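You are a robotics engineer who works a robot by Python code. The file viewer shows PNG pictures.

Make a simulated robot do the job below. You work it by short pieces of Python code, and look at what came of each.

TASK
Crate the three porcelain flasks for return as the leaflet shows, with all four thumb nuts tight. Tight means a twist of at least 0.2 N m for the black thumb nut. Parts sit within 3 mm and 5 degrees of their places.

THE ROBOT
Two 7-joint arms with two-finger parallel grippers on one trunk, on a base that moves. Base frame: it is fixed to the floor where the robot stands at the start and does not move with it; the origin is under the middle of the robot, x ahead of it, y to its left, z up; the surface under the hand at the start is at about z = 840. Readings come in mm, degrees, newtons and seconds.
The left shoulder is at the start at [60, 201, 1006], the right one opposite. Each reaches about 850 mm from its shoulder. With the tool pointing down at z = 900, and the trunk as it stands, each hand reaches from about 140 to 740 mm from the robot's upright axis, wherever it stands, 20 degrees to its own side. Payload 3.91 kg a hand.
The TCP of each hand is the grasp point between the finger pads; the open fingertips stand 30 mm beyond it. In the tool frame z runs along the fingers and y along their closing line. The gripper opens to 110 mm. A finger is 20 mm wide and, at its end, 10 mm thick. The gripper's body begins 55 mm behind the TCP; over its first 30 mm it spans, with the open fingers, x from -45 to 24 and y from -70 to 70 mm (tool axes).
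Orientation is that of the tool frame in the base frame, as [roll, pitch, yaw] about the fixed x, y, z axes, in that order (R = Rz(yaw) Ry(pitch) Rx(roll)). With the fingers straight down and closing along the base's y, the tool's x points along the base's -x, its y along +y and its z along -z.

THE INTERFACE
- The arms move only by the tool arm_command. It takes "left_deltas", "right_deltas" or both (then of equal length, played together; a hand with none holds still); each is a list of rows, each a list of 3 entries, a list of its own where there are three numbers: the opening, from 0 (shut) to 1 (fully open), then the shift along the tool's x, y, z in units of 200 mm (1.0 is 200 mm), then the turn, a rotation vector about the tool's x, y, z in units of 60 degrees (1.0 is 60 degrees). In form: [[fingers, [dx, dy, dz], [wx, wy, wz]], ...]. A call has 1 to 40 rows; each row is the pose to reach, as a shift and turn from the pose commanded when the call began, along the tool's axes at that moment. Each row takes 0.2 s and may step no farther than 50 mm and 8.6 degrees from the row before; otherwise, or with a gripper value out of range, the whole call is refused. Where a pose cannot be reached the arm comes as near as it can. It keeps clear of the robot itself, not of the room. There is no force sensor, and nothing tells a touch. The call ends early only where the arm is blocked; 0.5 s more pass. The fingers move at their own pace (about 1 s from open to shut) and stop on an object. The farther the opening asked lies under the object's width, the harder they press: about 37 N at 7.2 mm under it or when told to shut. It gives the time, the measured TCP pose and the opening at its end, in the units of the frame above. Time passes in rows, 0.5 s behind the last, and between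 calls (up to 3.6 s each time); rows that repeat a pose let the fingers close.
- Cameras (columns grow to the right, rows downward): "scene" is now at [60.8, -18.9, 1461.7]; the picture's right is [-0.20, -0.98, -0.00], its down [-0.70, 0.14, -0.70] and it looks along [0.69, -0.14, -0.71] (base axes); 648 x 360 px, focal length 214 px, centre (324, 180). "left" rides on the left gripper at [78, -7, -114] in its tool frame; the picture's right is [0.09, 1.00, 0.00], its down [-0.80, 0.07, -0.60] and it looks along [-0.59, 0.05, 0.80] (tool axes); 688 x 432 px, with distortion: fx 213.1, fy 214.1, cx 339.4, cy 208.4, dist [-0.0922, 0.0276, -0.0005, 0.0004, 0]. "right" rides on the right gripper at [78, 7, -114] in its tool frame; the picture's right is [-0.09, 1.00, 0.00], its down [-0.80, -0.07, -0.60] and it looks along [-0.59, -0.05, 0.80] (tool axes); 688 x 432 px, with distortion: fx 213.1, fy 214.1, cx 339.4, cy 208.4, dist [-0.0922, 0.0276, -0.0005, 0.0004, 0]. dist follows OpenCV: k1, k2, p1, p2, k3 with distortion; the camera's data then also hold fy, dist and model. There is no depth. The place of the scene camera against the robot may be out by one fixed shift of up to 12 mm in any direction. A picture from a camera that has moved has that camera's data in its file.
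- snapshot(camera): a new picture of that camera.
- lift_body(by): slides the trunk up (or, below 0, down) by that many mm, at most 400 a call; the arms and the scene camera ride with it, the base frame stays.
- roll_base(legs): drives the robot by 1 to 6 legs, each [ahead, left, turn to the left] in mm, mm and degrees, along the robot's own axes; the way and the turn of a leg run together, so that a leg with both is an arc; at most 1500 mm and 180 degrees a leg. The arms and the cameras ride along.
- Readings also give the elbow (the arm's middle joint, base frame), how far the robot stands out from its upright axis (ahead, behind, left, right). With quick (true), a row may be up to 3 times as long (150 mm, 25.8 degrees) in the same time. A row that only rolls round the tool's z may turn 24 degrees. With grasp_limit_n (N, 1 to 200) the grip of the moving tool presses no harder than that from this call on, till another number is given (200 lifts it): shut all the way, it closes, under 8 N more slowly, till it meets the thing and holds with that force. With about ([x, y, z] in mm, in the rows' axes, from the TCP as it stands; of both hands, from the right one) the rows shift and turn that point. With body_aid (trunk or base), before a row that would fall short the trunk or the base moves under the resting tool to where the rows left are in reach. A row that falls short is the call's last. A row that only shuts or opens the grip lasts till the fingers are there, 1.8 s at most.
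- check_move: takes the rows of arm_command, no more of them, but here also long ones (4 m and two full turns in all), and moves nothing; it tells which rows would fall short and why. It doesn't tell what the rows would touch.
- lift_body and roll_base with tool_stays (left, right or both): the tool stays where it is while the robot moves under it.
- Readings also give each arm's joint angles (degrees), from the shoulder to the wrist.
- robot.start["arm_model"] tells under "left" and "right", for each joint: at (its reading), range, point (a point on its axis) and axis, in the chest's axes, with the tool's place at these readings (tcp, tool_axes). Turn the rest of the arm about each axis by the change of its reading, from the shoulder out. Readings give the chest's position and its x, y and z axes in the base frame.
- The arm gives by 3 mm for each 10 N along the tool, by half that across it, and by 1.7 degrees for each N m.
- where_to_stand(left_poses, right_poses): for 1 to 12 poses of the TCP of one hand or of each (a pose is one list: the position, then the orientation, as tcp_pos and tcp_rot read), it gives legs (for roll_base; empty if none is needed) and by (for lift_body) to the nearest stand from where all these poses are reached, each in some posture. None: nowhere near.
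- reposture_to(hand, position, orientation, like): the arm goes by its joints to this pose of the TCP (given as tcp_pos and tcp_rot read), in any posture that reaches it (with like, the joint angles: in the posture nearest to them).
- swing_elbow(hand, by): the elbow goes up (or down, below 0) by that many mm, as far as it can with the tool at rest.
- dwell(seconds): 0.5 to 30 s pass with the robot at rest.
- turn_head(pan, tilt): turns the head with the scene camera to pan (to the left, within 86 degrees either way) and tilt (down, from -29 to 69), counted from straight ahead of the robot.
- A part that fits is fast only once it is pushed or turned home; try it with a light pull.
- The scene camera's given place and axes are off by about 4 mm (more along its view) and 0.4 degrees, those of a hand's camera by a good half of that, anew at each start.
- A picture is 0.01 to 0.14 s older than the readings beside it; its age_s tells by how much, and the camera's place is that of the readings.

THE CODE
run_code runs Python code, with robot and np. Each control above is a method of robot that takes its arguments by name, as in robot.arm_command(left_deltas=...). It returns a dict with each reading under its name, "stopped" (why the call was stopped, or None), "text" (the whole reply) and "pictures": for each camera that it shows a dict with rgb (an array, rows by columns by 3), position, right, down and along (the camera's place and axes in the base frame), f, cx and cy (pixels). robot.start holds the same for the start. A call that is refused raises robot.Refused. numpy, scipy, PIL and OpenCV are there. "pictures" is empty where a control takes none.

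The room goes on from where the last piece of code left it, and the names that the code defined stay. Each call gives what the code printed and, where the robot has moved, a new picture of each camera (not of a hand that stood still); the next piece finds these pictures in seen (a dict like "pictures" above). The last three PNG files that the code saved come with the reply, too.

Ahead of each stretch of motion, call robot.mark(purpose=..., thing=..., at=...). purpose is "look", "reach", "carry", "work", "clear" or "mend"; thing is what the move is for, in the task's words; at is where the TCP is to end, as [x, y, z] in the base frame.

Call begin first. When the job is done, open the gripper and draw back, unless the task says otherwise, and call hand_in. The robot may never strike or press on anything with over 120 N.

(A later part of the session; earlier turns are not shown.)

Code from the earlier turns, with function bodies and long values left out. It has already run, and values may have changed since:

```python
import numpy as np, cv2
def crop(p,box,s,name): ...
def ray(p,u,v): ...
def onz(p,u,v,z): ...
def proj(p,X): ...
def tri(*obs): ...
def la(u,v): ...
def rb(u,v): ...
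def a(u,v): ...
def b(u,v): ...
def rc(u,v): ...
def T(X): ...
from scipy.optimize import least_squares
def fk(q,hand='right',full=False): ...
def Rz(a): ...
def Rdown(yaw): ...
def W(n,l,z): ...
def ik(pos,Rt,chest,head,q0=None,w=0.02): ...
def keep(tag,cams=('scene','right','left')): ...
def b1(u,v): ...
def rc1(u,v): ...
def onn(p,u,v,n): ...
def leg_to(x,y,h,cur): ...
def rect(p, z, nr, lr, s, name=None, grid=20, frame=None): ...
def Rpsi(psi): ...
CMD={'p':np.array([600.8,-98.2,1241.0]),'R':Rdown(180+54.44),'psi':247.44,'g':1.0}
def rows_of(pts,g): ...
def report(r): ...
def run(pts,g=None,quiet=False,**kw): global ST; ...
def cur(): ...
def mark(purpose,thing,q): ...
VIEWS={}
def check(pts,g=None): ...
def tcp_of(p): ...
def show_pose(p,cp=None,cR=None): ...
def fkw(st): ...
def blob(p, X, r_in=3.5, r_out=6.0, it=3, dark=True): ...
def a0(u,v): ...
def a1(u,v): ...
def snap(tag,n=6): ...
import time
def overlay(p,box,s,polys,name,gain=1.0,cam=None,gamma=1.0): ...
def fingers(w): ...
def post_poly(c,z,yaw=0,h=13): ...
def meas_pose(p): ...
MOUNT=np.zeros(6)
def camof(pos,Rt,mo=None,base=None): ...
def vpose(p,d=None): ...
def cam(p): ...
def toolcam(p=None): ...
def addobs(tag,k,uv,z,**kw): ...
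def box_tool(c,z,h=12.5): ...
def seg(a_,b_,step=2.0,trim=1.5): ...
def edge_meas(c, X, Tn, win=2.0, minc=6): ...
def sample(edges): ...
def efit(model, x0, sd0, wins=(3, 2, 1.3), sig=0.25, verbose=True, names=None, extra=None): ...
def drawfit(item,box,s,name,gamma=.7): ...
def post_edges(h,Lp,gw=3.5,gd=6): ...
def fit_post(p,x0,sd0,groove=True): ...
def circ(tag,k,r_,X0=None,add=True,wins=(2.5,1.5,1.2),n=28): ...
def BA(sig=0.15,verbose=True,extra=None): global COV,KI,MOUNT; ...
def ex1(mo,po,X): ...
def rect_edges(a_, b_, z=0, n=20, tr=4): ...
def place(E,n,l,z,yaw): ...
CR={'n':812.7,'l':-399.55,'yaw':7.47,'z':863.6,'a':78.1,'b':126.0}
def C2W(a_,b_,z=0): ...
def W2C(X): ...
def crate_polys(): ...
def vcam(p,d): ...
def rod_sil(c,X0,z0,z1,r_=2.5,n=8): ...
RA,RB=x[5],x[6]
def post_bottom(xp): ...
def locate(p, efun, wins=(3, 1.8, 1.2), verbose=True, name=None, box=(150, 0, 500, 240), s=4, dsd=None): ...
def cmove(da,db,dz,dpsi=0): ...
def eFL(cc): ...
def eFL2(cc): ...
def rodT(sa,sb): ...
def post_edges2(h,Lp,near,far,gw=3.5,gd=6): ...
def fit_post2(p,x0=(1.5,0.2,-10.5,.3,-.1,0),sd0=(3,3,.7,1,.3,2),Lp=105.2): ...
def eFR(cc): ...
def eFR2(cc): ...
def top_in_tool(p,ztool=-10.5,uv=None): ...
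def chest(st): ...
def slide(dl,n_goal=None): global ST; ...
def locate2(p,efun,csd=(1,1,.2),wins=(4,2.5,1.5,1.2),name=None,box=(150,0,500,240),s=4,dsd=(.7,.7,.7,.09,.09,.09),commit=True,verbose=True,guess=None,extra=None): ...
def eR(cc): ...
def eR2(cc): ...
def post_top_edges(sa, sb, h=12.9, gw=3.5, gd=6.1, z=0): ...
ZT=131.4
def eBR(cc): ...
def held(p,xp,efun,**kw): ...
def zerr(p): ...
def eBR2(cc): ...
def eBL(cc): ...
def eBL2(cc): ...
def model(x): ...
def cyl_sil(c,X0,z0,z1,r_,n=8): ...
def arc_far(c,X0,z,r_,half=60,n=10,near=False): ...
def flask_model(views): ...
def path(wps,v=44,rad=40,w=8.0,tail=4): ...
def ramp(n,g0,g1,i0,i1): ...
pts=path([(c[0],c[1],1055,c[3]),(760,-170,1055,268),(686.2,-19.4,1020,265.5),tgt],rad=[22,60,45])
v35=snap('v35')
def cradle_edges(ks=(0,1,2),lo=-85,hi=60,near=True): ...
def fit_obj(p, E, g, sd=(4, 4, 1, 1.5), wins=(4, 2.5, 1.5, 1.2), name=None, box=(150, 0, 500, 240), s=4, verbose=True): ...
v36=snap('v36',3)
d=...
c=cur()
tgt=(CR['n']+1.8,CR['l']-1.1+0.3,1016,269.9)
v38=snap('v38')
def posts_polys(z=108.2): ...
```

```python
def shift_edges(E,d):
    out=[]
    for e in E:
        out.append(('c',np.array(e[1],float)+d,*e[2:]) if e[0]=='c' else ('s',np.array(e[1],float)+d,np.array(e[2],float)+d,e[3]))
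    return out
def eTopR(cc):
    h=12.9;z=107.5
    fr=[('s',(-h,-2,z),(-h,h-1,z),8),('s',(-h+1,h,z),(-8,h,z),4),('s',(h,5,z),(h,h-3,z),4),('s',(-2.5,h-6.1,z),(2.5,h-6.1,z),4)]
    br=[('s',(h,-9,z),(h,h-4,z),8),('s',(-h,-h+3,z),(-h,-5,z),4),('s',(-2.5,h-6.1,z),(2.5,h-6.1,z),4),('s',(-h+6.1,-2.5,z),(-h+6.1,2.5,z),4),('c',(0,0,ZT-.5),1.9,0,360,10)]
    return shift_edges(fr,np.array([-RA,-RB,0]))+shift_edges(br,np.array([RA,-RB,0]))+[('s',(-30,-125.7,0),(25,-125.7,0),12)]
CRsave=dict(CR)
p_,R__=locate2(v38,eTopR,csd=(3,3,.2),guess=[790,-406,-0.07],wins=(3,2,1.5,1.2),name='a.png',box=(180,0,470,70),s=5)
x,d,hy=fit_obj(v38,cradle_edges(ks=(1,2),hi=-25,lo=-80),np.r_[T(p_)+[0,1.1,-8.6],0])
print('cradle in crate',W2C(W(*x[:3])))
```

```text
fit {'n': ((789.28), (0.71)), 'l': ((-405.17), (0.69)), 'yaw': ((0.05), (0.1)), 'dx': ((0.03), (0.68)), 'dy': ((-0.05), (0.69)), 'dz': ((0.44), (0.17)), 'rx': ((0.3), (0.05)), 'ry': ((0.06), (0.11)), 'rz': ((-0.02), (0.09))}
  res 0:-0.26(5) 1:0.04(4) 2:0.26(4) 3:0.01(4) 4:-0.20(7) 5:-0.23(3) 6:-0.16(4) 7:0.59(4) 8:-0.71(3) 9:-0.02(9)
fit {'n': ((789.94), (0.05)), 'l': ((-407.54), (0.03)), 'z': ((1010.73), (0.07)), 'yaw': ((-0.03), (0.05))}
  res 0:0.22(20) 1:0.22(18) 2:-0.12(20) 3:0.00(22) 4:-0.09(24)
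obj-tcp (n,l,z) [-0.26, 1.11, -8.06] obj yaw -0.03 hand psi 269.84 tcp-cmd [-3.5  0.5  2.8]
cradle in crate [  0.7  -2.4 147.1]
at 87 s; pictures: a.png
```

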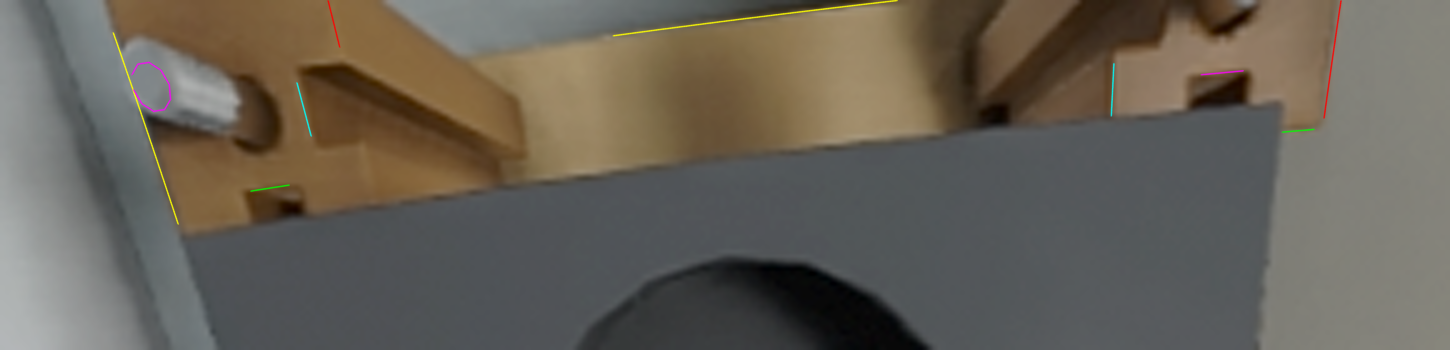

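```python
def gedges(kind,cc,D):
    A_,B_,ra,rb_,zp,zt,h,rr=D
    back=lambda lo,hi,n=20:[('s',(A_,lo,0),(A_,hi,0),n)];front=lambda lo,hi,n=20:[('s',(-A_,lo,0),(-A_,hi,0),n)]
    left=lambda lo,hi,n=20:[('s',(lo,B_,0),(hi,B_,0),n)];right=lambda lo,hi,n=12:[('s',(lo,-B_,0),(hi,-B_,0),n)]
    rod=lambda sa,sb,z0,z1,n=10:rod_sil(cc,np.array([sa*ra,sb*rb_,0.]),z0,z1,rr,n)
    tip=lambda sa,sb:[('c',(sa*ra,sb*rb_,zt),1.9,0,360,10)]
    if kind=='v4': return back(40,85)+front(40,122)+left(-74,66)+rod(1,1,20,100)
    if kind=='FL': return back(-15,100)+front(-15,122)+left(-38,66)+rod(1,1,20,100)+rod(-1,1,15,85,6)
    if kind=='FL2': return back(5,100)+front(5,105)+left(-23,66)+rod(1,1,20,100)
    if kind=='FR': return back(-105,30)+front(-122,-85,8)+rod(1,-1,10,105)+rod(-1,-1,15,75,6)
    if kind=='FR2': return back(-105,-10)+front(-122,-100,6)+rod(1,-1,10,105)+right(-25,70)
    if kind=='R': return back(-105,-20)+front(-124,-112,4)+rod(1,-1,10,105)+tip(-1,-1)
    if kind=='BR': return front(-40,80)+back(-123,-88,8)+rod(1,-1,15,70,6)+tip(-1,-1)
    if kind=='BR2': return front(-55,-10,10)+back(-124,-110,6)+right(-30,40)+tip(-1,-1)
    if kind=='BL': return back(-5,122)+front(-5,85)+left(-30,35)+rod(1,1,15,80,6)+tip(-1,1)
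    if kind=='BL2': return back(10,105)+front(10,85)+left(-30,30)+tip(-1,1)
GV=[('v4',0,'v4'),('v5',0,'FL'),('v6',0,'FL'),('v8',0,'FL2'),('v10',0,'FL2'),('v12',0,'FR'),('v13',0,'FR'),('v14',0,'FR'),('v16',0,'FR2'),('v19',0,'R'),('v22',1,'BR'),('v23',1,'BR'),('v25',1,'BR2'),('v27',2,'BR2'),('v29',2,'BL'),('v30',2,'BL'),('v32',2,'BL2'),('v33',3,'BL2'),('v34',3,'BL2')]
EP0=np.array([[813.1,-399.6,7.5],[800.8,-407.2,1.08],[795,-409,-2.12],[791.9,-408.3,-0.07]])
for t_,_,_ in GV: vpose(VIEWS[t_])
def gmodel(x):
    mo=x[:6];D=x[6:14];zc=x[14];EP=x[15:27].reshape(4,3);out=[]
    for i,(t_,e,kind) in enumerate(GV):
        p=VIEWS[t_];c=camof(*vpose(p,x[27+6*i:33+6*i]),mo=mo,base=p);M=Rz(EP[e,2]-13);O=W(EP[e,0],EP[e,1],zc)
        X,Tn,ID=sample(gedges(kind,{'position':M.T@(c['position']-O)},D));out.append((c,X@M.T+O,Tn@M.T,ID))
    return out
def gfit(model,x0,sd0,blocks,nsh,wins,xinit=None,sig=0.3,extra=None):
    # shared parameters first, then 6 per view: sparse Jacobian
    from scipy.sparse import lil_matrix
    x=np.array(x0 if xinit is None else xinit,float)
    for win in wins:
        M=[edge_meas(c,X,Tn,win) for c,X,Tn,ID in model(x)]
        def f(x): return np.r_[np.concatenate([(((proj(c,X)-m)*nn).sum(1)/sig)[ok] for (c,X,Tn,ID),(m,nn,ok) in zip(model(x),M)]),(x-x0)/sd0]
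        ns=[ok.sum() for m,nn,ok in M];off=np.r_[0,np.cumsum(ns)]
        def jac(x):
            f0=f(x);J=np.zeros((len(f0),len(x)));h=1e-3
            for j in range(nsh):
                y=x.copy();y[j]+=h;J[:,j]=(f(y)-f0)/h
            for k in range(6):
                y=x.copy();y[nsh+k::6]+=h;df=(f(y)-f0)/h
                for i in range(blocks):
                    J[off[i]:off[i+1],nsh+6*i+k]=df[off[i]:off[i+1]];J[off[-1]+nsh+6*i+k,nsh+6*i+k]=1/sd0[nsh+6*i+k]
            return J
        def loss(z):
            rho=np.stack([2*(np.sqrt(1+z)-1),(1+z)**-.5,-.5*(1+z)**-1.5]);k=off[-1];rho[0,k:]=z[k:];rho[1,k:]=1;rho[2,k:]=0;return rho
        s=least_squares(f,x,jac=jac,loss=loss,max_nfev=12);x=s.x
    sd=np.sqrt(np.diag(np.linalg.inv(s.jac.T@s.jac)))
    return x,sd,M
x0=np.r_[0,-.76,0,0,0,0, 78.1,125.6,57.9,105.3,108,131,12.9,2.74, 863.6, EP0.ravel(),np.zeros(6*len(GV))]
sd0=np.r_[1.5,.3,1.5,.25,.25,.25, .3,.4,.3,.4,1,3,.1,.2, 3, np.tile([3,3,1],4),np.tile([.7,.7,.7,.09,.09,.09],len(GV))]
xi=x0.copy();xi[:6]=MOUNT
t0=time.time();xg,sdg,Mg=gfit(gmodel,x0,sd0,len(GV),27,(3.5,2,1.3),xinit=xi);print(time.time()-t0)
print('mount',np.round(xg[:6],2).tolist(),np.round(sdg[:6],2).tolist());print('dims',np.round(xg[6:15],2).tolist(),np.round(sdg[6:15],2).tolist());print(np.round(xg[15:27],2).reshape(4,3).tolist())
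for i,((t_,e,k),(c,X,Tn,ID),(m,nn,ok)) in enumerate(zip(GV,gmodel(xg),Mg)):
    r_=((proj(c,X)-m)*nn).sum(1);print(t_,k,np.round(np.r_[T(xg[27+6*i:30+6*i]),T(xg[30+6*i:33+6*i])],2).tolist(),' '.join('%.2f'%np.median(r_[(ID==j)&ok]) if ((ID==j)&ok).any() else '-' for j in np.unique(ID)))
```

```text
14.801077842712402
mount [-0.14, -0.77, 0.35, -0.12, 0.01, 0.14] [1.07, 0.29, 1.35, 0.04, 0.04, 0.1]
dims [77.6, 124.88, 57.92, 105.23, 108.0, 128.29, 12.9, 2.77, 865.04] [0.15, 0.18, 0.12, 0.17, 1.0, 0.28, 0.1, 0.02, 1.42]
[[812.18, -399.43, 7.3], [801.51, -407.66, 0.82], [795.18, -409.48, -2.1], [791.48, -407.76, -0.17]]
v4 v4 [0.11, 0.26, -0.68, -0.07, -0.02, 0.05] 0.02 0.02 0.09 -0.06 -0.04
v5 FL [-0.31, 0.08, -0.36, 0.03, -0.04, 0.0] 0.00 0.10 0.02 0.00 -0.00 -0.24 -0.03
v6 FL [-0.22, 0.44, 1.39, 0.03, -0.06, 0.02] 0.05 0.02 -0.02 0.03 -0.03 -0.18 0.07
v8 FL2 [0.14, -0.18, -0.06, -0.03, -0.01, 0.01] 0.01 0.02 0.01 0.04 -0.08
v10 FL2 [0.11, -0.23, 0.28, 0.0, 0.02, 0.02] 0.03 -0.00 -0.02 0.07 -0.08
v12 FR [0.11, -0.25, 0.41, 0.03, 0.02, -0.03] 0.02 -0.07 0.00 -0.05 -0.13 0.23
v13 FR [-0.8, 0.07, 0.62, 0.04, 0.04, -0.01] 0.01 -0.06 -0.05 0.03 -0.02 0.07
v14 FR [0.15, -0.02, 0.66, 0.03, 0.01, -0.03] 0.02 -0.15 0.03 -0.03 -0.04 0.12
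v16 FR2 [0.31, 0.03, -0.81, -0.0, -0.01, 0.0] 0.01 0.13 0.07 -0.17 0.07
v19 R [0.45, -0.22, -0.21, 0.01, 0.05, -0.03] -0.02 0.14 0.03 -0.03 0.00
v22 BR [-0.07, -0.25, 0.15, -0.01, 0.02, 0.01] -0.02 0.01 -0.15 0.22 -0.05
v23 BR [0.02, -0.72, -0.46, -0.02, 0.03, 0.03] -0.03 -0.04 -0.14 0.22 -0.03
v25 BR2 [0.01, 1.0, -0.48, -0.04, 0.05, -0.05] -0.06 -0.11 0.06 -0.17
v27 BR2 [0.29, -0.83, -0.26, -0.08, 0.02, 0.0] -0.07 -0.07 0.03 -0.12
v29 BL [-0.34, 0.57, 0.37, 0.03, 0.01, -0.02] -0.02 -0.00 -0.01 -0.05 0.00 -0.18
v30 BL [0.09, 0.15, -0.47, 0.0, -0.05, -0.02] 0.01 -0.00 0.01 -0.11 -0.11 -0.36
v32 BL2 [-0.06, 0.14, -0.77, 0.05, -0.04, 0.01] -0.00 0.05 -0.14 -0.14
v33 BL2 [0.26, -0.35, 0.32, -0.04, -0.02, 0.01] -0.02 0.04 -0.02 -0.04
v34 BL2 [-0.24, 0.32, 0.3, 0.02, 0.01, -0.01] 0.01 -0.03 0.01 -0.01
at 87 s; pictures: none, as the robot has not moved
```

```python
MOUNT=xg[:6].copy();CR.update(a=xg[6],b=xg[7],z=xg[14],n=xg[24],l=xg[25],yaw=xg[26]);RA,RB,ZT=xg[8],xg[9],xg[11];ZP=106.5
for i,(t_,e,k) in enumerate(GV): VIEWS[t_]['d']=xg[27+6*i:33+6*i].copy()
def eTopR(cc):
    h=12.9;z=ZP
    fr=[('s',(-h,-2,z),(-h,h-1,z),8),('s',(-h+1,h,z),(-8,h,z),4),('s',(h,5,z),(h,h-3,z),4),('s',(-2.5,h-6.1,z),(2.5,h-6.1,z),4)]
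    br=[('s',(h,-9,z),(h,h-4,z),8),('s',(-2.5,h-6.1,z),(2.5,h-6.1,z),4),('c',(0,0,ZT),1.9,0,360,10)]
    return shift_edges(fr,np.array([-RA,-RB,0]))+shift_edges(br,np.array([RA,-RB,0]))+[('s',(-30,-CR['b'],0),(25,-CR['b'],0),12)]
v38['d']=np.zeros(6)
p_,R__=locate2(v38,eTopR,csd=(3,3,.1),guess=[789.5,-406,-0.17],wins=(3,2,1.5,1.2),name='a.png',box=(180,0,470,70),s=5,commit=True)
x,d,hy=fit_obj(v38,cradle_edges(ks=(1,2),hi=-25,lo=-80),np.r_[T(p_)+[0,1.1,-8.6],0])
e=W2C(W(*x[:3]));print('cradle in crate',e)
run(path([cmove(-e[0],-e[1]*0.85,-4),cmove(-e[0],-e[1]*0.85,-30)],v=10,rad=2,tail=1))
v39=snap('v39');print('z lag',zerr(v39))
overlay(cam(v39),(100,0,540,240),3,crate_polys()[:1]+posts_polys(ZP),'b.png',gamma=.7)
```

```text
fit {'n': ((789.5), (0.7)), 'l': ((-405.33), (0.69)), 'yaw': ((-0.11), (0.09)), 'dx': ((-0.01), (0.68)), 'dy': ((-0.03), (0.68)), 'dz': ((1.62), (0.17)), 'rx': ((0.56), (0.05)), 'ry': ((-0.01), (0.09)), 'rz': ((-0.05), (0.08))}
  res 0:-0.28(5) 1:0.03(4) 2:0.29(4) 3:0.03(4) 4:0.11(8) 5:0.02(4) 6:-0.68(6) 7:-0.04(9)
fit {'n': ((790.0), (0.05)), 'l': ((-407.43), (0.03)), 'z': ((1011.17), (0.07)), 'yaw': ((-0.18), (0.05))}
  res 0:0.24(20) 1:0.19(17) 2:-0.12(20) 3:-0.01(22) 4:-0.04(24)
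obj-tcp (n,l,z) [-0.16, 1.2, -8.8] obj yaw -0.18 hand psi 269.82 tcp-cmd [-3.5  0.5  4. ]
cradle in crate [  0.5  -2.1 146.1]
t 88.2 stopped None cmd [ 793.2 -407.3  986. ] 269.9 meas-cmd [-2.6 -0.6  3.3] rot [-0.2, -0.3, 0.0] w 103.6 
  q [52.4, 32.5, -53.8, 84.6, 33.5, 57.2, -133.4] elbow [ 598.  -228.4 1365.6] chest z 1145.2
z lag 3.65188508648464
at 88 s; pictures: scene, right, a.png, b.png
```

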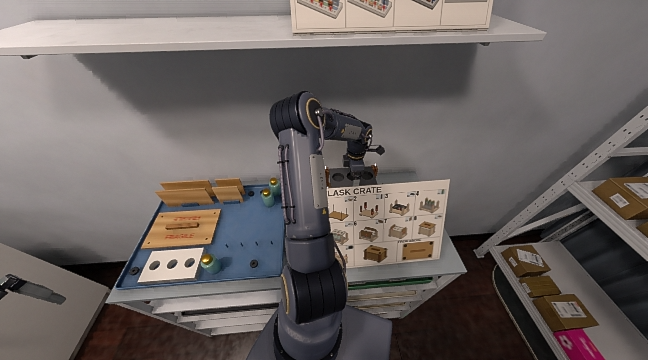

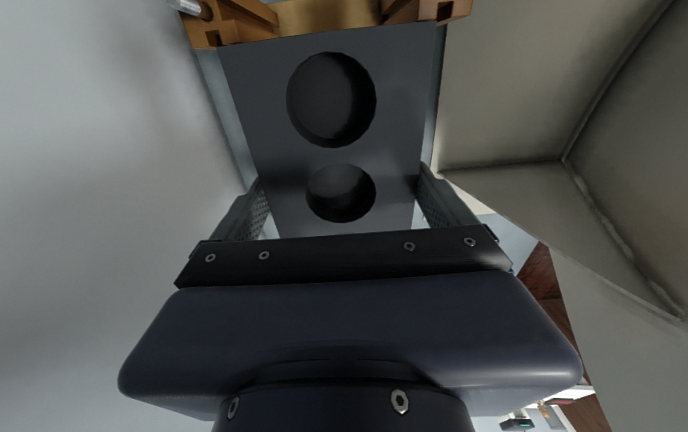

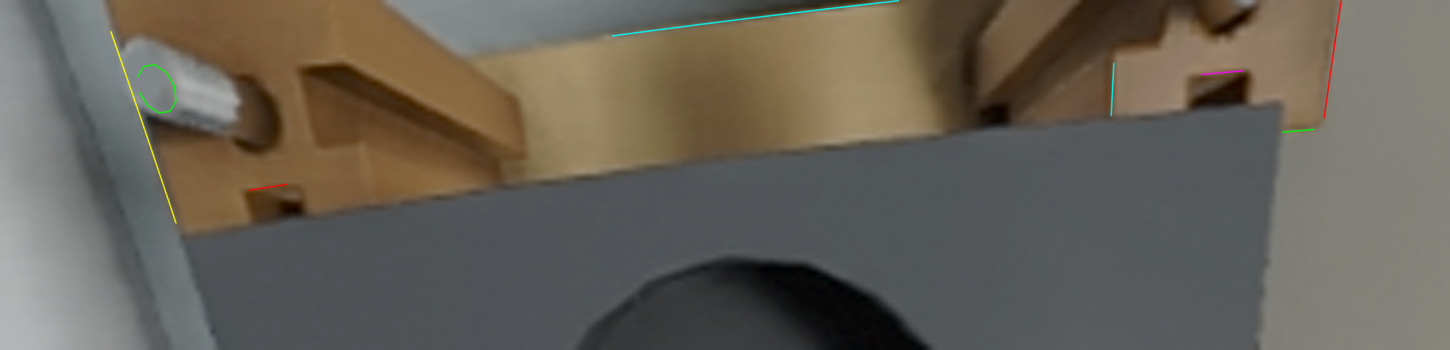

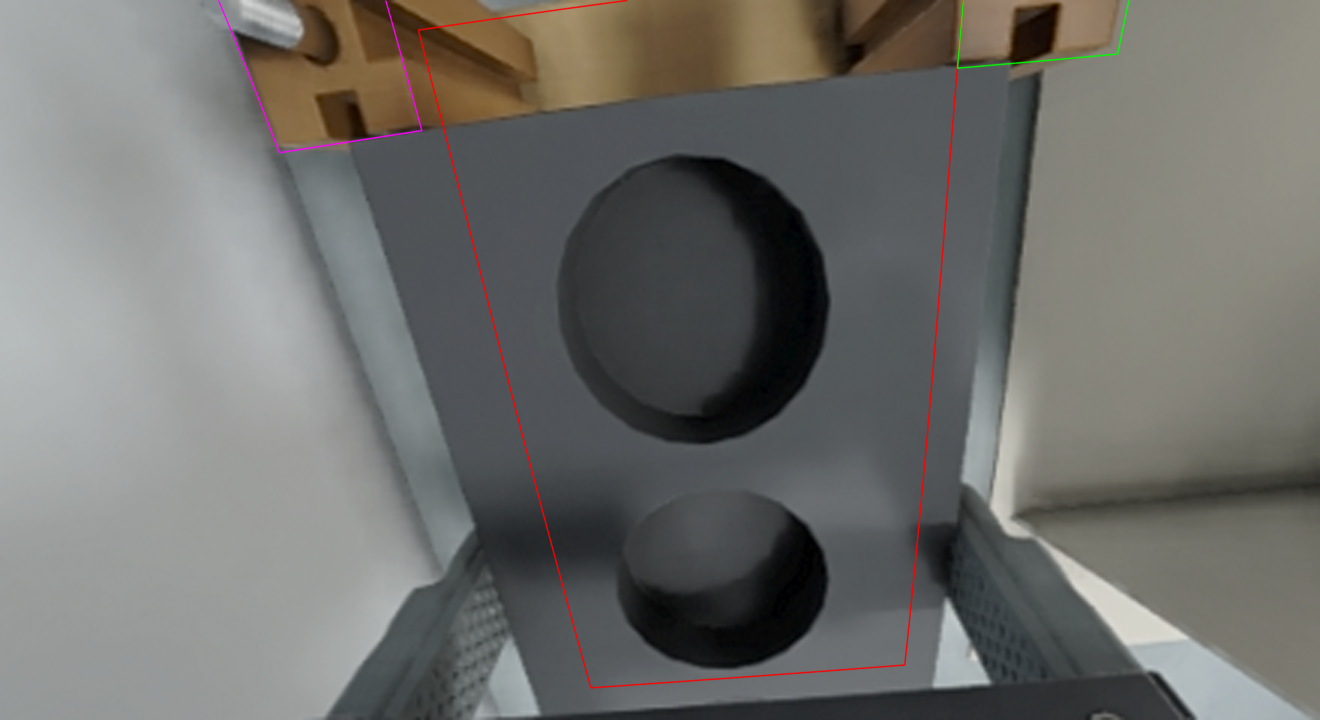

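```python
run(path([cmove(0,0,-84.5)],v=22,tail=2))
v40=snap('v40');print('z lag',zerr(v40))
def eMid(cc):
    a_=CR['a'];return [('s',(a_,-80,0),(a_,-25,0),20),('s',(-a_,-80,0),(-a_,-25,0),20)]
overlay(cam(v40),(100,0,560,240),3,crate_polys()[:1]+posts_polys(0),'a.png',gamma=.7)
```

```text
t 89.8 stopped None cmd [ 793.2 -407.3  901.5] 269.9 meas-cmd [-2.5  0.8  2.3] rot [-0.2, -0.3, 0.0] w 103.6 
  q [58.1, 42.0, -47.4, 84.9, 41.3, 48.7, -138.1] elbow [ 632.9 -229.2 1313. ] chest z 1144.7
z lag 2.65168286652181
at 90 s; pictures: scene, right, a.png
```

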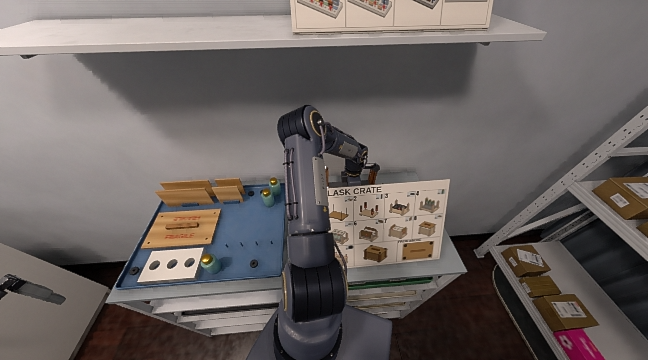

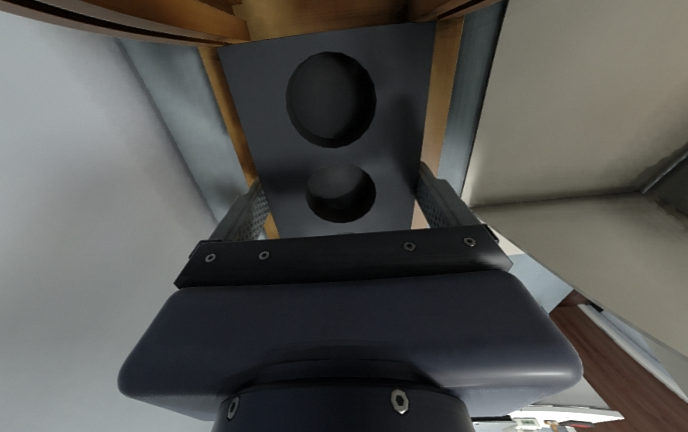

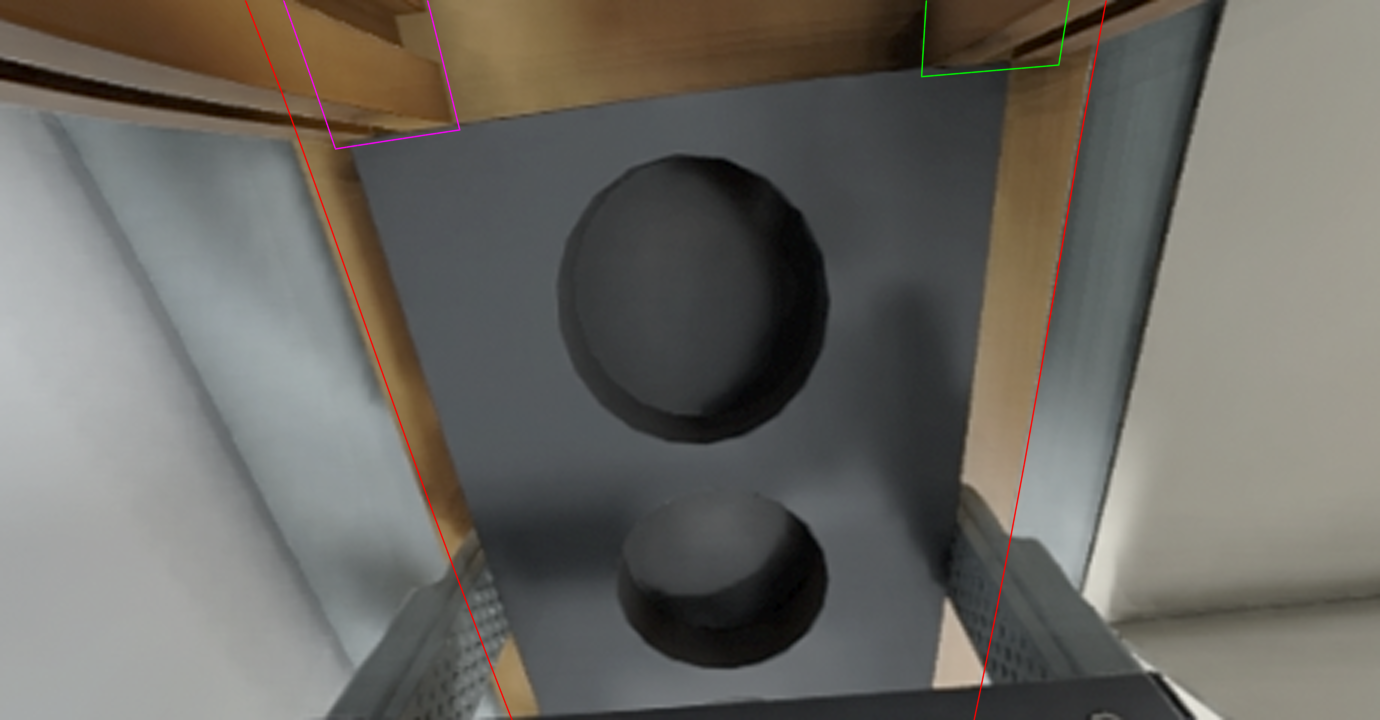

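```python
def eMid(cc):
    a_=CR['a'];h=12.9;return [('s',(a_,-85,0),(a_,-15,0),20),('s',(-a_,-85,0),(-a_,-15,0),20),('s',(RA+h,-RB+h,15),(RA+h,-RB+h,60),10),('s',(-RA-h,-RB+h,15),(-RA-h,-RB+h,45),10)]
p_,R__=locate2(v40,eMid,csd=(3,3,.3),guess=[790.8,-406.5,-0.17],wins=(4,2.5,1.5,1.2),name='a.png',box=(60,0,560,200),s=3,dsd=(.7,.7,1,.07,.07,.09))
x,d,hy=fit_obj(v40,cradle_edges(ks=(1,2),hi=-25,lo=-80),np.r_[T(p_)+[0,1.1,-8.6],0])
e=W2C(W(*x[:3]));print('cradle in crate',e,'yaw',x[3]-CR['yaw'])
```

```text
fit {'n': ((790.42), (0.69)), 'l': ((-406.33), (0.68)), 'yaw': ((-0.16), (0.09)), 'dx': ((0.02), (0.68)), 'dy': ((-0.01), (0.68)), 'dz': ((-1.02), (0.09)), 'rx': ((-0.02), (0.07)), 'ry': ((0.01), (0.07)), 'rz': ((-0.0), (0.09))}
  res 0:0.03(20) 1:0.00(20) 2:0.05(10) 3:-0.01(8)
fit {'n': ((790.94), (0.06)), 'l': ((-406.07), (0.03)), 'z': ((894.04), (0.07)), 'yaw': ((-0.04), (0.06))}
  res 0:0.21(20) 1:-0.17(20) 2:-0.37(20) 3:-0.31(20) 4:-0.30(24)
obj-tcp (n,l,z) [0.14, 1.03, -9.09] obj yaw -0.04 hand psi 269.91 tcp-cmd [-2.3  0.2  1.6]
cradle in crate [ 0.5  0.3 29. ] yaw 0.11969086783962245
at 90 s; pictures: a.png
```

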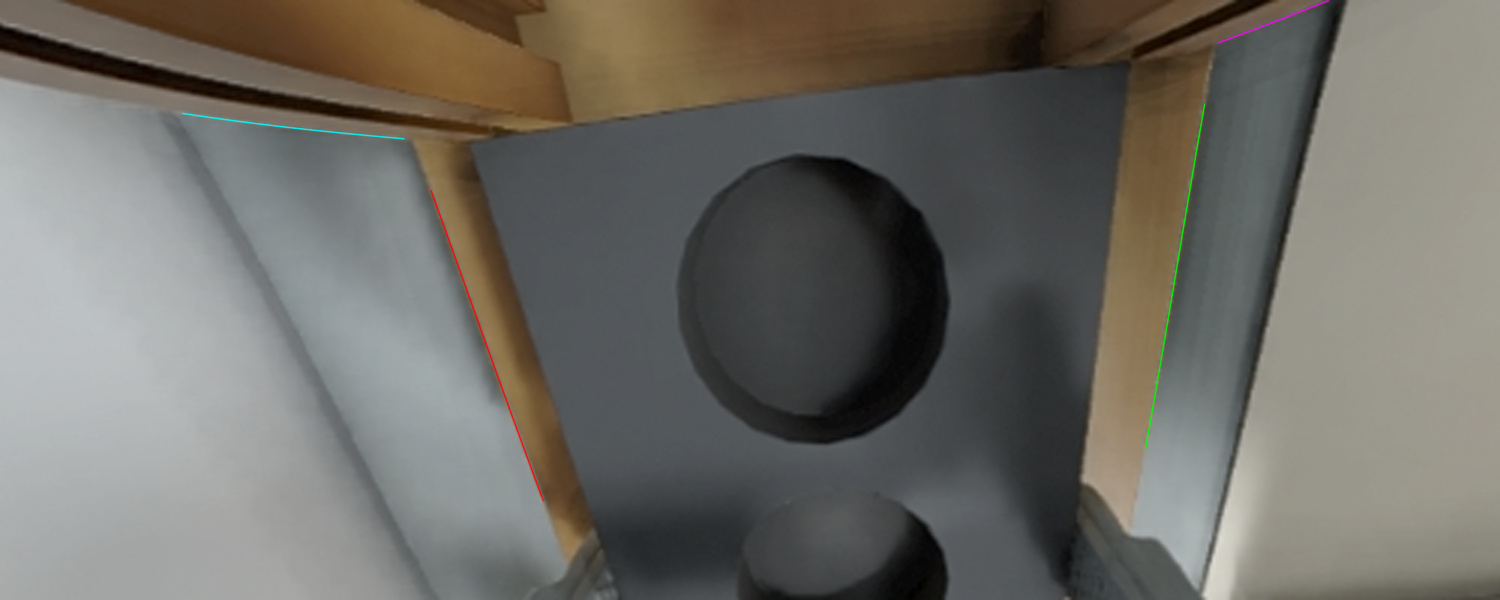

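```python
q=cmove(-0.4,-0.8,-3.5,-0.1);run([q,q],quiet=True)
mark('clear','black foam cradle',cur()+[0,0,140,0])
run([q],[1.0])
v41=snap('v41',3)
p_,R__=locate2(v41,eMid,csd=(1,1,.2),dsd=(.7,.7,1,.07,.07,.09),verbose=False)
x,d,hy=fit_obj(v41,cradle_edges(ks=(1,2),hi=-25,lo=-80),np.r_[T(p_)+[0,1.1,-8.6],0],verbose=False)
e=W2C(W(*x[:3]));print('cradle in crate',e,'yaw',x[3]-CR['yaw'])
c=cur();tgt=(846,-79,962,282)
mark('reach','porcelain flask',(844,-79,917))
pts=path([(c[0],c[1],1050,c[3]),(830,-150,1050,278),(846,-79,1030,282),tgt],rad=[18,50,30],v=40)
run(pts,ramp(len(pts),1,0.56,7,12))
v42=snap('v42');show_pose(v42)
```

```text
t 90.9 stopped None cmd [ 792.8 -408.1  898. ] 269.8 meas-cmd [-1.6  0.7  3.3] rot [-0.3, -0.3, 0.1] w 110.0 
  q [58.3, 42.4, -47.2, 84.9, 41.4, 48.4, -138.1] elbow [ 631.7 -230.5 1313.5] chest z 1144.8
obj-tcp (n,l,z) [0.12, 0.99, -9.76] obj yaw -0.11 hand psi 269.87 tcp-cmd [-1.8  1.   2. ]
cradle in crate [ 0.3  0.4 25.2] yaw 0.06903402818001697
t 94.9 stopped None cmd [846. -79. 962.] 282.0 meas-cmd [-3.3 -0.9  0.2] rot [-0.1, 0.1, -0.1] w 61.8 
  q [19.7, 46.9, -51.3, 72.5, 27.9, 58.1, -101.1] elbow [ 575.4  -85.  1334.2] chest z 1145.1
cam-derived tcp-cmd [-2.5  0.1  0.6] rotvec(n,l,z) [-0.02, 0.14, -0.17]
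at 95 s; pictures: scene, right
```

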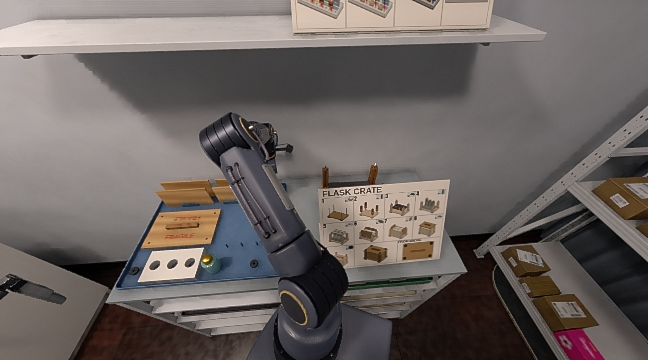

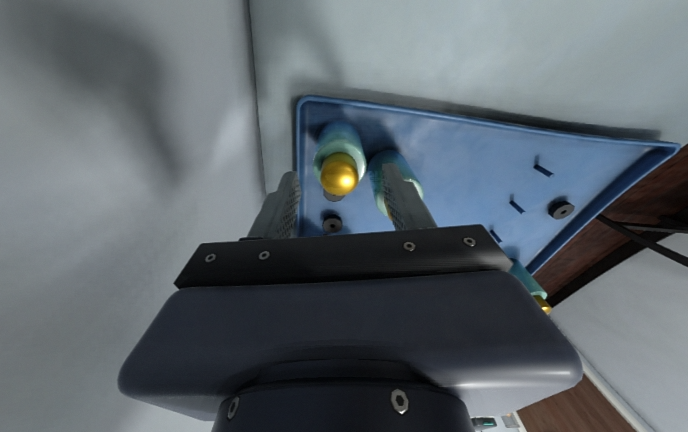

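```python
FZS,FZT,FRB,FRC=911.0,933.0,23.0,14.75
def flask_edges(c,X0,zs,zlo=-45):
    return cyl_sil(c,X0,zs+zlo,zs-6,FRB,12)+cyl_sil(c,X0,zs+6,zs+16,FRC,6)+arc_far(c,X0,zs,FRC,50,8,near=True)+arc_far(c,X0,zs+20,FRC-1,50,8)
def fit_flask(p,g,zsd=1.0,name=None,zlo=-45,box=(270,90,410,240),wins=(4,2.5,1.5)):
    c=cam(p)
    def model(x): return [(c,*sample(flask_edges(c,W(x[0],x[1],0),x[2],zlo)))]
    x=efit(model,g,[4,4,zsd],wins=wins,names='n l zs'.split())
    if name: drawfit(model(x)[0],box,6,name)
    p_,R__=vpose(p);print('flask-tcp',np.round(x-T(p_),2).tolist(),'tool',np.round(R__.T@(W(*x)-p_),2).tolist());return x,x-T(p_)
x,d=fit_flask(v42,[843,-79,FZS],name='a.png')
```

```text
fit {'n': ((843.29), (0.11)), 'l': ((-77.12), (0.31)), 'zs': ((909.96), (0.57))}
  res 0:-0.25(12) 1:0.84(8) 2:0.19(6) 3:-0.34(6) 4:-0.58(8) 5:-0.27(8)
flask-tcp [0.22, 2.28, -52.44] tool [-2.14, -0.79, 52.44]
at 95 s; pictures: a.png
```

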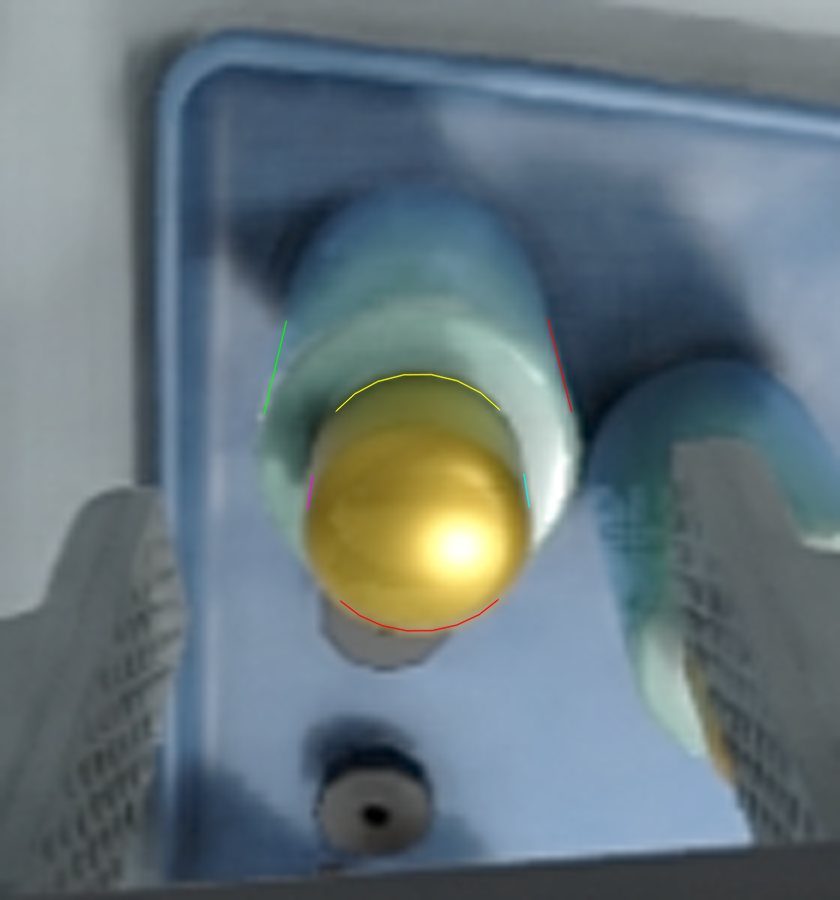

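```python
c=cur()
pts=path([c+[0.2,1.8,-10,0],c+[0.2,1.8,-45.5,0]],v=18,rad=4,tail=1)
run(pts,ramp(len(pts),0.56,0.50,0,len(pts)-1))
run([cur()],[0.0],grasp_limit_n=15)
v43=snap('v43')
x,d=fit_flask(v43,np.r_[T(vpose(v43)[0])[:2],910.5],name='a.png',box=(270,100,410,250))
```

```text
t 96.2 stopped None cmd [846.2 -77.2 916.5] 282.0 meas-cmd [-3.2  0.  -0.3] rot [-0.5, -0.2, -0.1] w 54.9 
  q [22.9, 51.5, -48.2, 71.8, 29.4, 54.0, -101.5] elbow [ 591.3  -78.1 1309.3] chest z 1145.1
t 97.4 stopped None cmd [846.2 -77.2 916.5] 282.0 meas-cmd [-4.2 -0.6  0.7] rot [-0.1, -0.2, -0.1] w 44.5 
  q [22.7, 51.3, -48.2, 72.2, 29.4, 53.6, -101.5] elbow [ 588.7  -77.7 1310.8] chest z 1145.1
fit {'n': ((843.28), (0.04)), 'l': ((-78.66), (0.14)), 'zs': ((910.83), (0.19))}
  res 0:-0.11(12) 1:0.09(9) 2:0.10(6) 3:-0.20(6) 4:-0.18(6) 5:-0.06(8)
flask-tcp [0.43, -0.98, -6.27] tool [1.03, -0.23, 6.28]
at 97 s; pictures: scene, right, a.png
```

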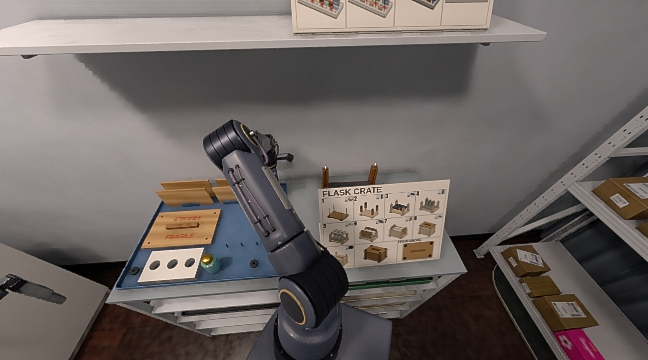

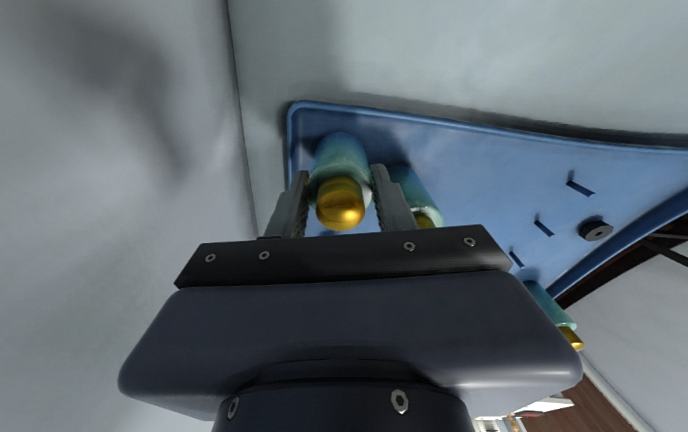

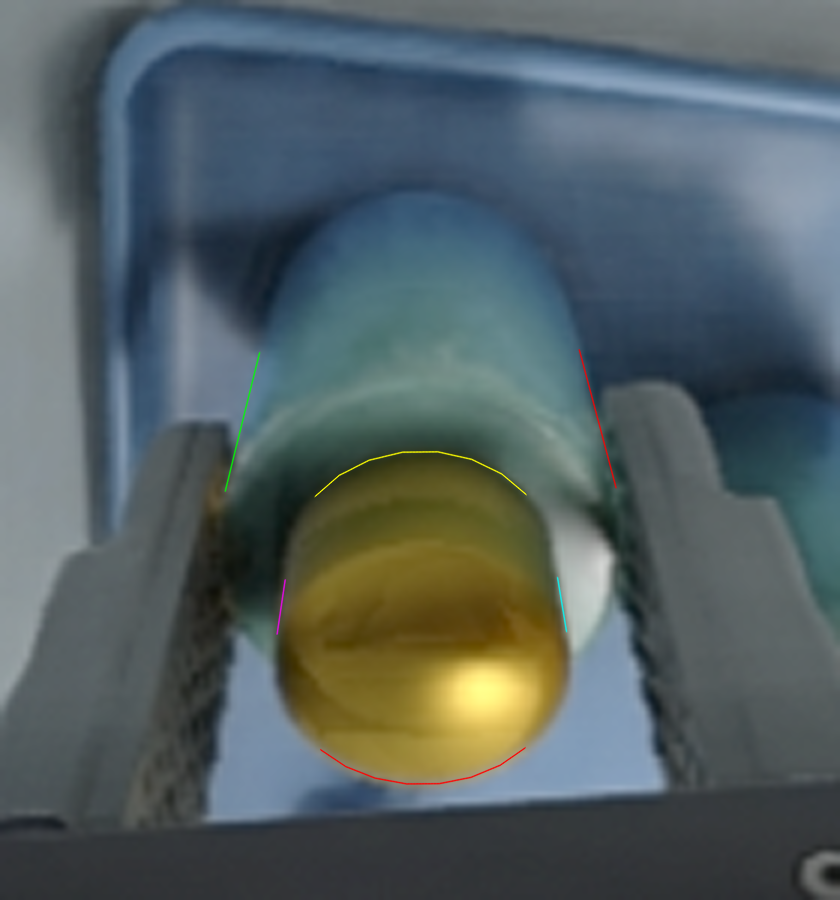

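```python
def pocketT(k): return T(C2W(0.3,k*57.87))
c=cur();t=pocketT(1);tgt=(t[0]+2.2,t[1],891+74+8-2,270)
mark('carry','porcelain flask',(t[0],t[1],945))
run(path([(c[0],c[1],1040,c[3]),(tgt[0],-190,1045,274),(tgt[0],tgt[1],1045,270),tgt],rad=[35,40,35],v=40))
v44=snap('v44');show_pose(v44)
def pocket_polys(z=26.2): return [[C2W(.3+24.05*np.cos(a_),k*57.87+24.05*np.sin(a_),z) for a_ in np.linspace(0,2*np.pi,25)] for k in(-1,0,1)]+[[C2W(a_*52.1,b_*89.7,z) for a_,b_ in [(1,1),(1,-1),(-1,-1),(-1,1),(1,1)]]]
overlay(cam(v44),(180,0,500,250),4,pocket_polys(),'a.png',gamma=.7)
```

```text
t 100.9 stopped None cmd [ 793.4 -348.7  971. ] 270.0 meas-cmd [-1.6 -1.1  2.6] rot [-0.2, -0.1, 0.1] w 44.5 
  q [43.4, 32.8, -54.4, 89.4, 32.3, 52.5, -126.9] elbow [ 592.3 -197.3 1370.4] chest z 1145.2
cam-derived tcp-cmd [-1.7  0.2  3.5] rotvec(n,l,z) [-0.28, 0.23, 0.07]
at 101 s; pictures: scene, right, a.png
```

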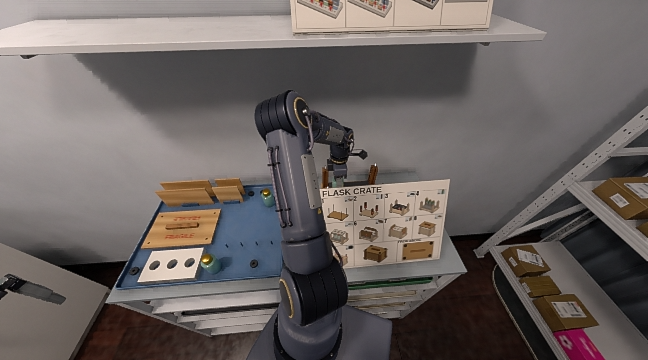

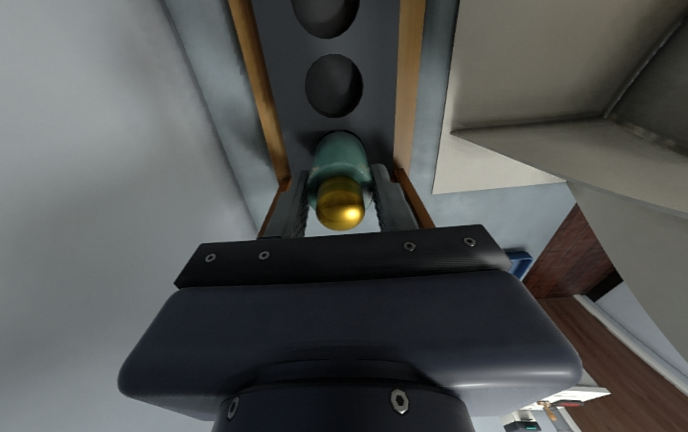

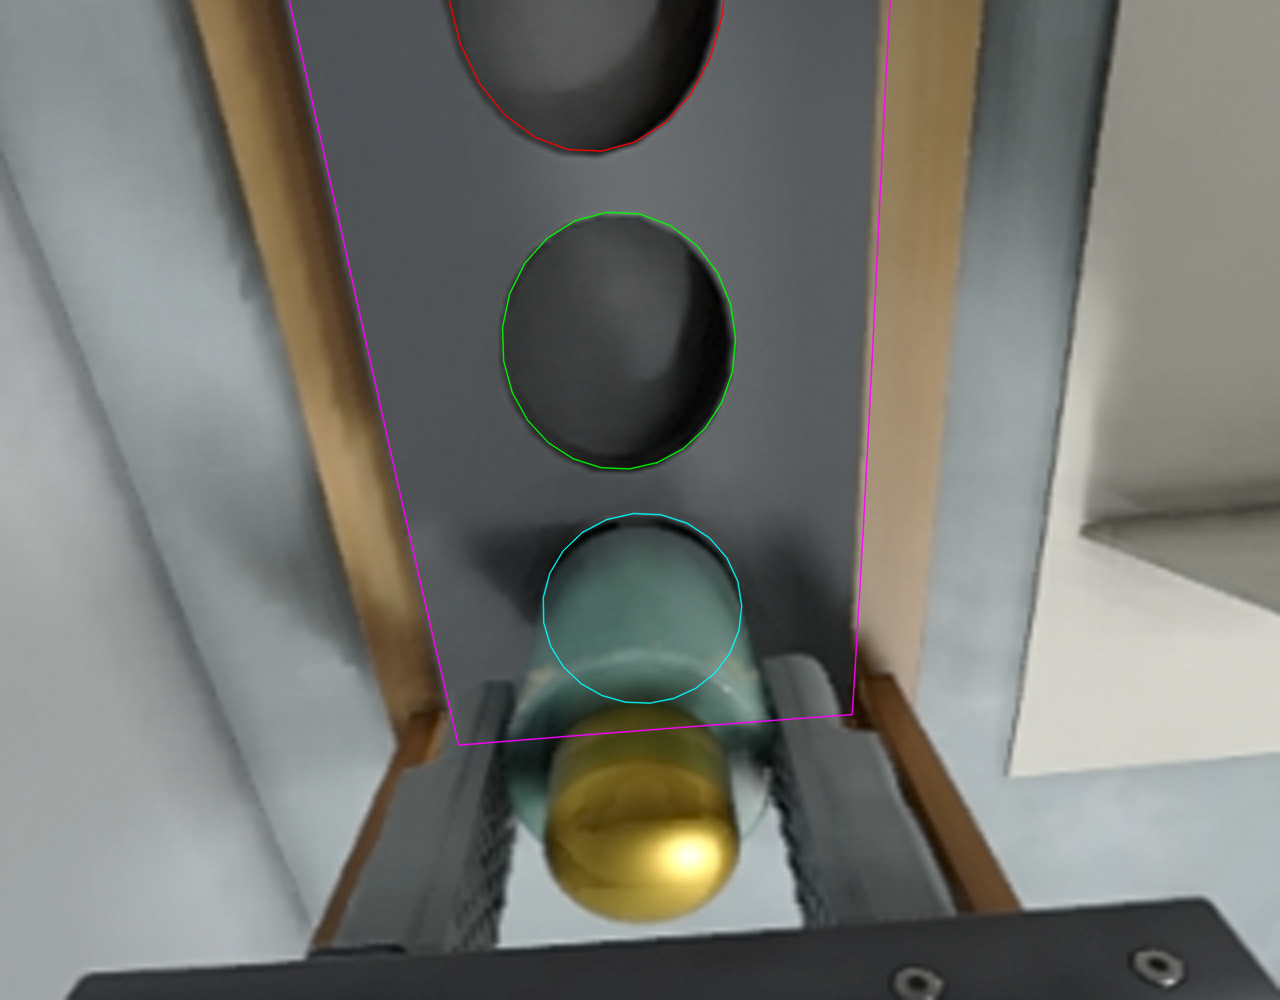

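```python
FRB=22.5
def flask_foot(p,zb,name=None):
    c=toolcam(p)
    def model(x):
        X0=np.array([x[0],x[1],0.]);return [(c,*sample([('c',(x[0],x[1],zb-1),FRB-.3,-55,55,16)]+cyl_sil(c,X0,36,zb-12,FRB,8)))]
    x=efit(model,[0.4,0],[2,1],wins=(2,1.5,1.2),names='x y'.split())
    if name: drawfit(model(x)[0],(290,110,390,240),7,name)
    return np.array([x[0],x[1],zb])
def cradle_view(p,ks,lo,hi,near=False,name=None,z=891.0):
    g=np.r_[T(C2W(.3,0))[:2],z,CR['yaw']]
    x,d,hy=fit_obj(p,cradle_edges(ks=ks,lo=lo,hi=hi,near=near),g,sd=(3,3,1.5,.5),name=name,box=(180,0,500,250),wins=(3,2,1.3))
    return x
def pocket_err(p,xc,k,foot):
    p_,R__=vpose(p);pk=W(*xc[:3])+Rz(xc[3]-13)@[0,k*57.87,0];e=T(p_+R__@foot-pk);print('foot - pocket',np.round(e,2).tolist());return e
foot=flask_foot(v44,74,'b.png');print(foot,flask_foot(v43,74))
xc=cradle_view(v44,(1,2),-60,55,name='a.png');e=pocket_err(v44,xc,1,foot)
```

```text
fit {'x': ((0.94), (0.08)), 'y': ((0.06), (0.09))}
  res 0:0.01(16) 1:-0.43(8) 2:-0.19(8)
fit {'x': ((0.76), (0.09)), 'y': ((-0.15), (0.11))}
  res 0:-0.15(14) 1:0.61(6) 2:-0.54(8)
[ 0.9  0.1 74. ] [ 0.8 -0.2 74. ]
fit {'n': ((791.79), (0.04)), 'l': ((-406.0), (0.06)), 'z': ((890.37), (0.14)), 'yaw': ((0.01), (0.06))}
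  res 0:0.07(20) 1:-0.06(18) 2:-0.15(24) 3:0.09(11)
obj-tcp (n,l,z) [0.06, -56.86, -83.67] obj yaw 0.01 hand psi 270.09 tcp-cmd [-1.7 -0.4  3. ]
foot - pocket [-0.39, -2.2, 9.68]
at 101 s; pictures: b.png, a.png
```

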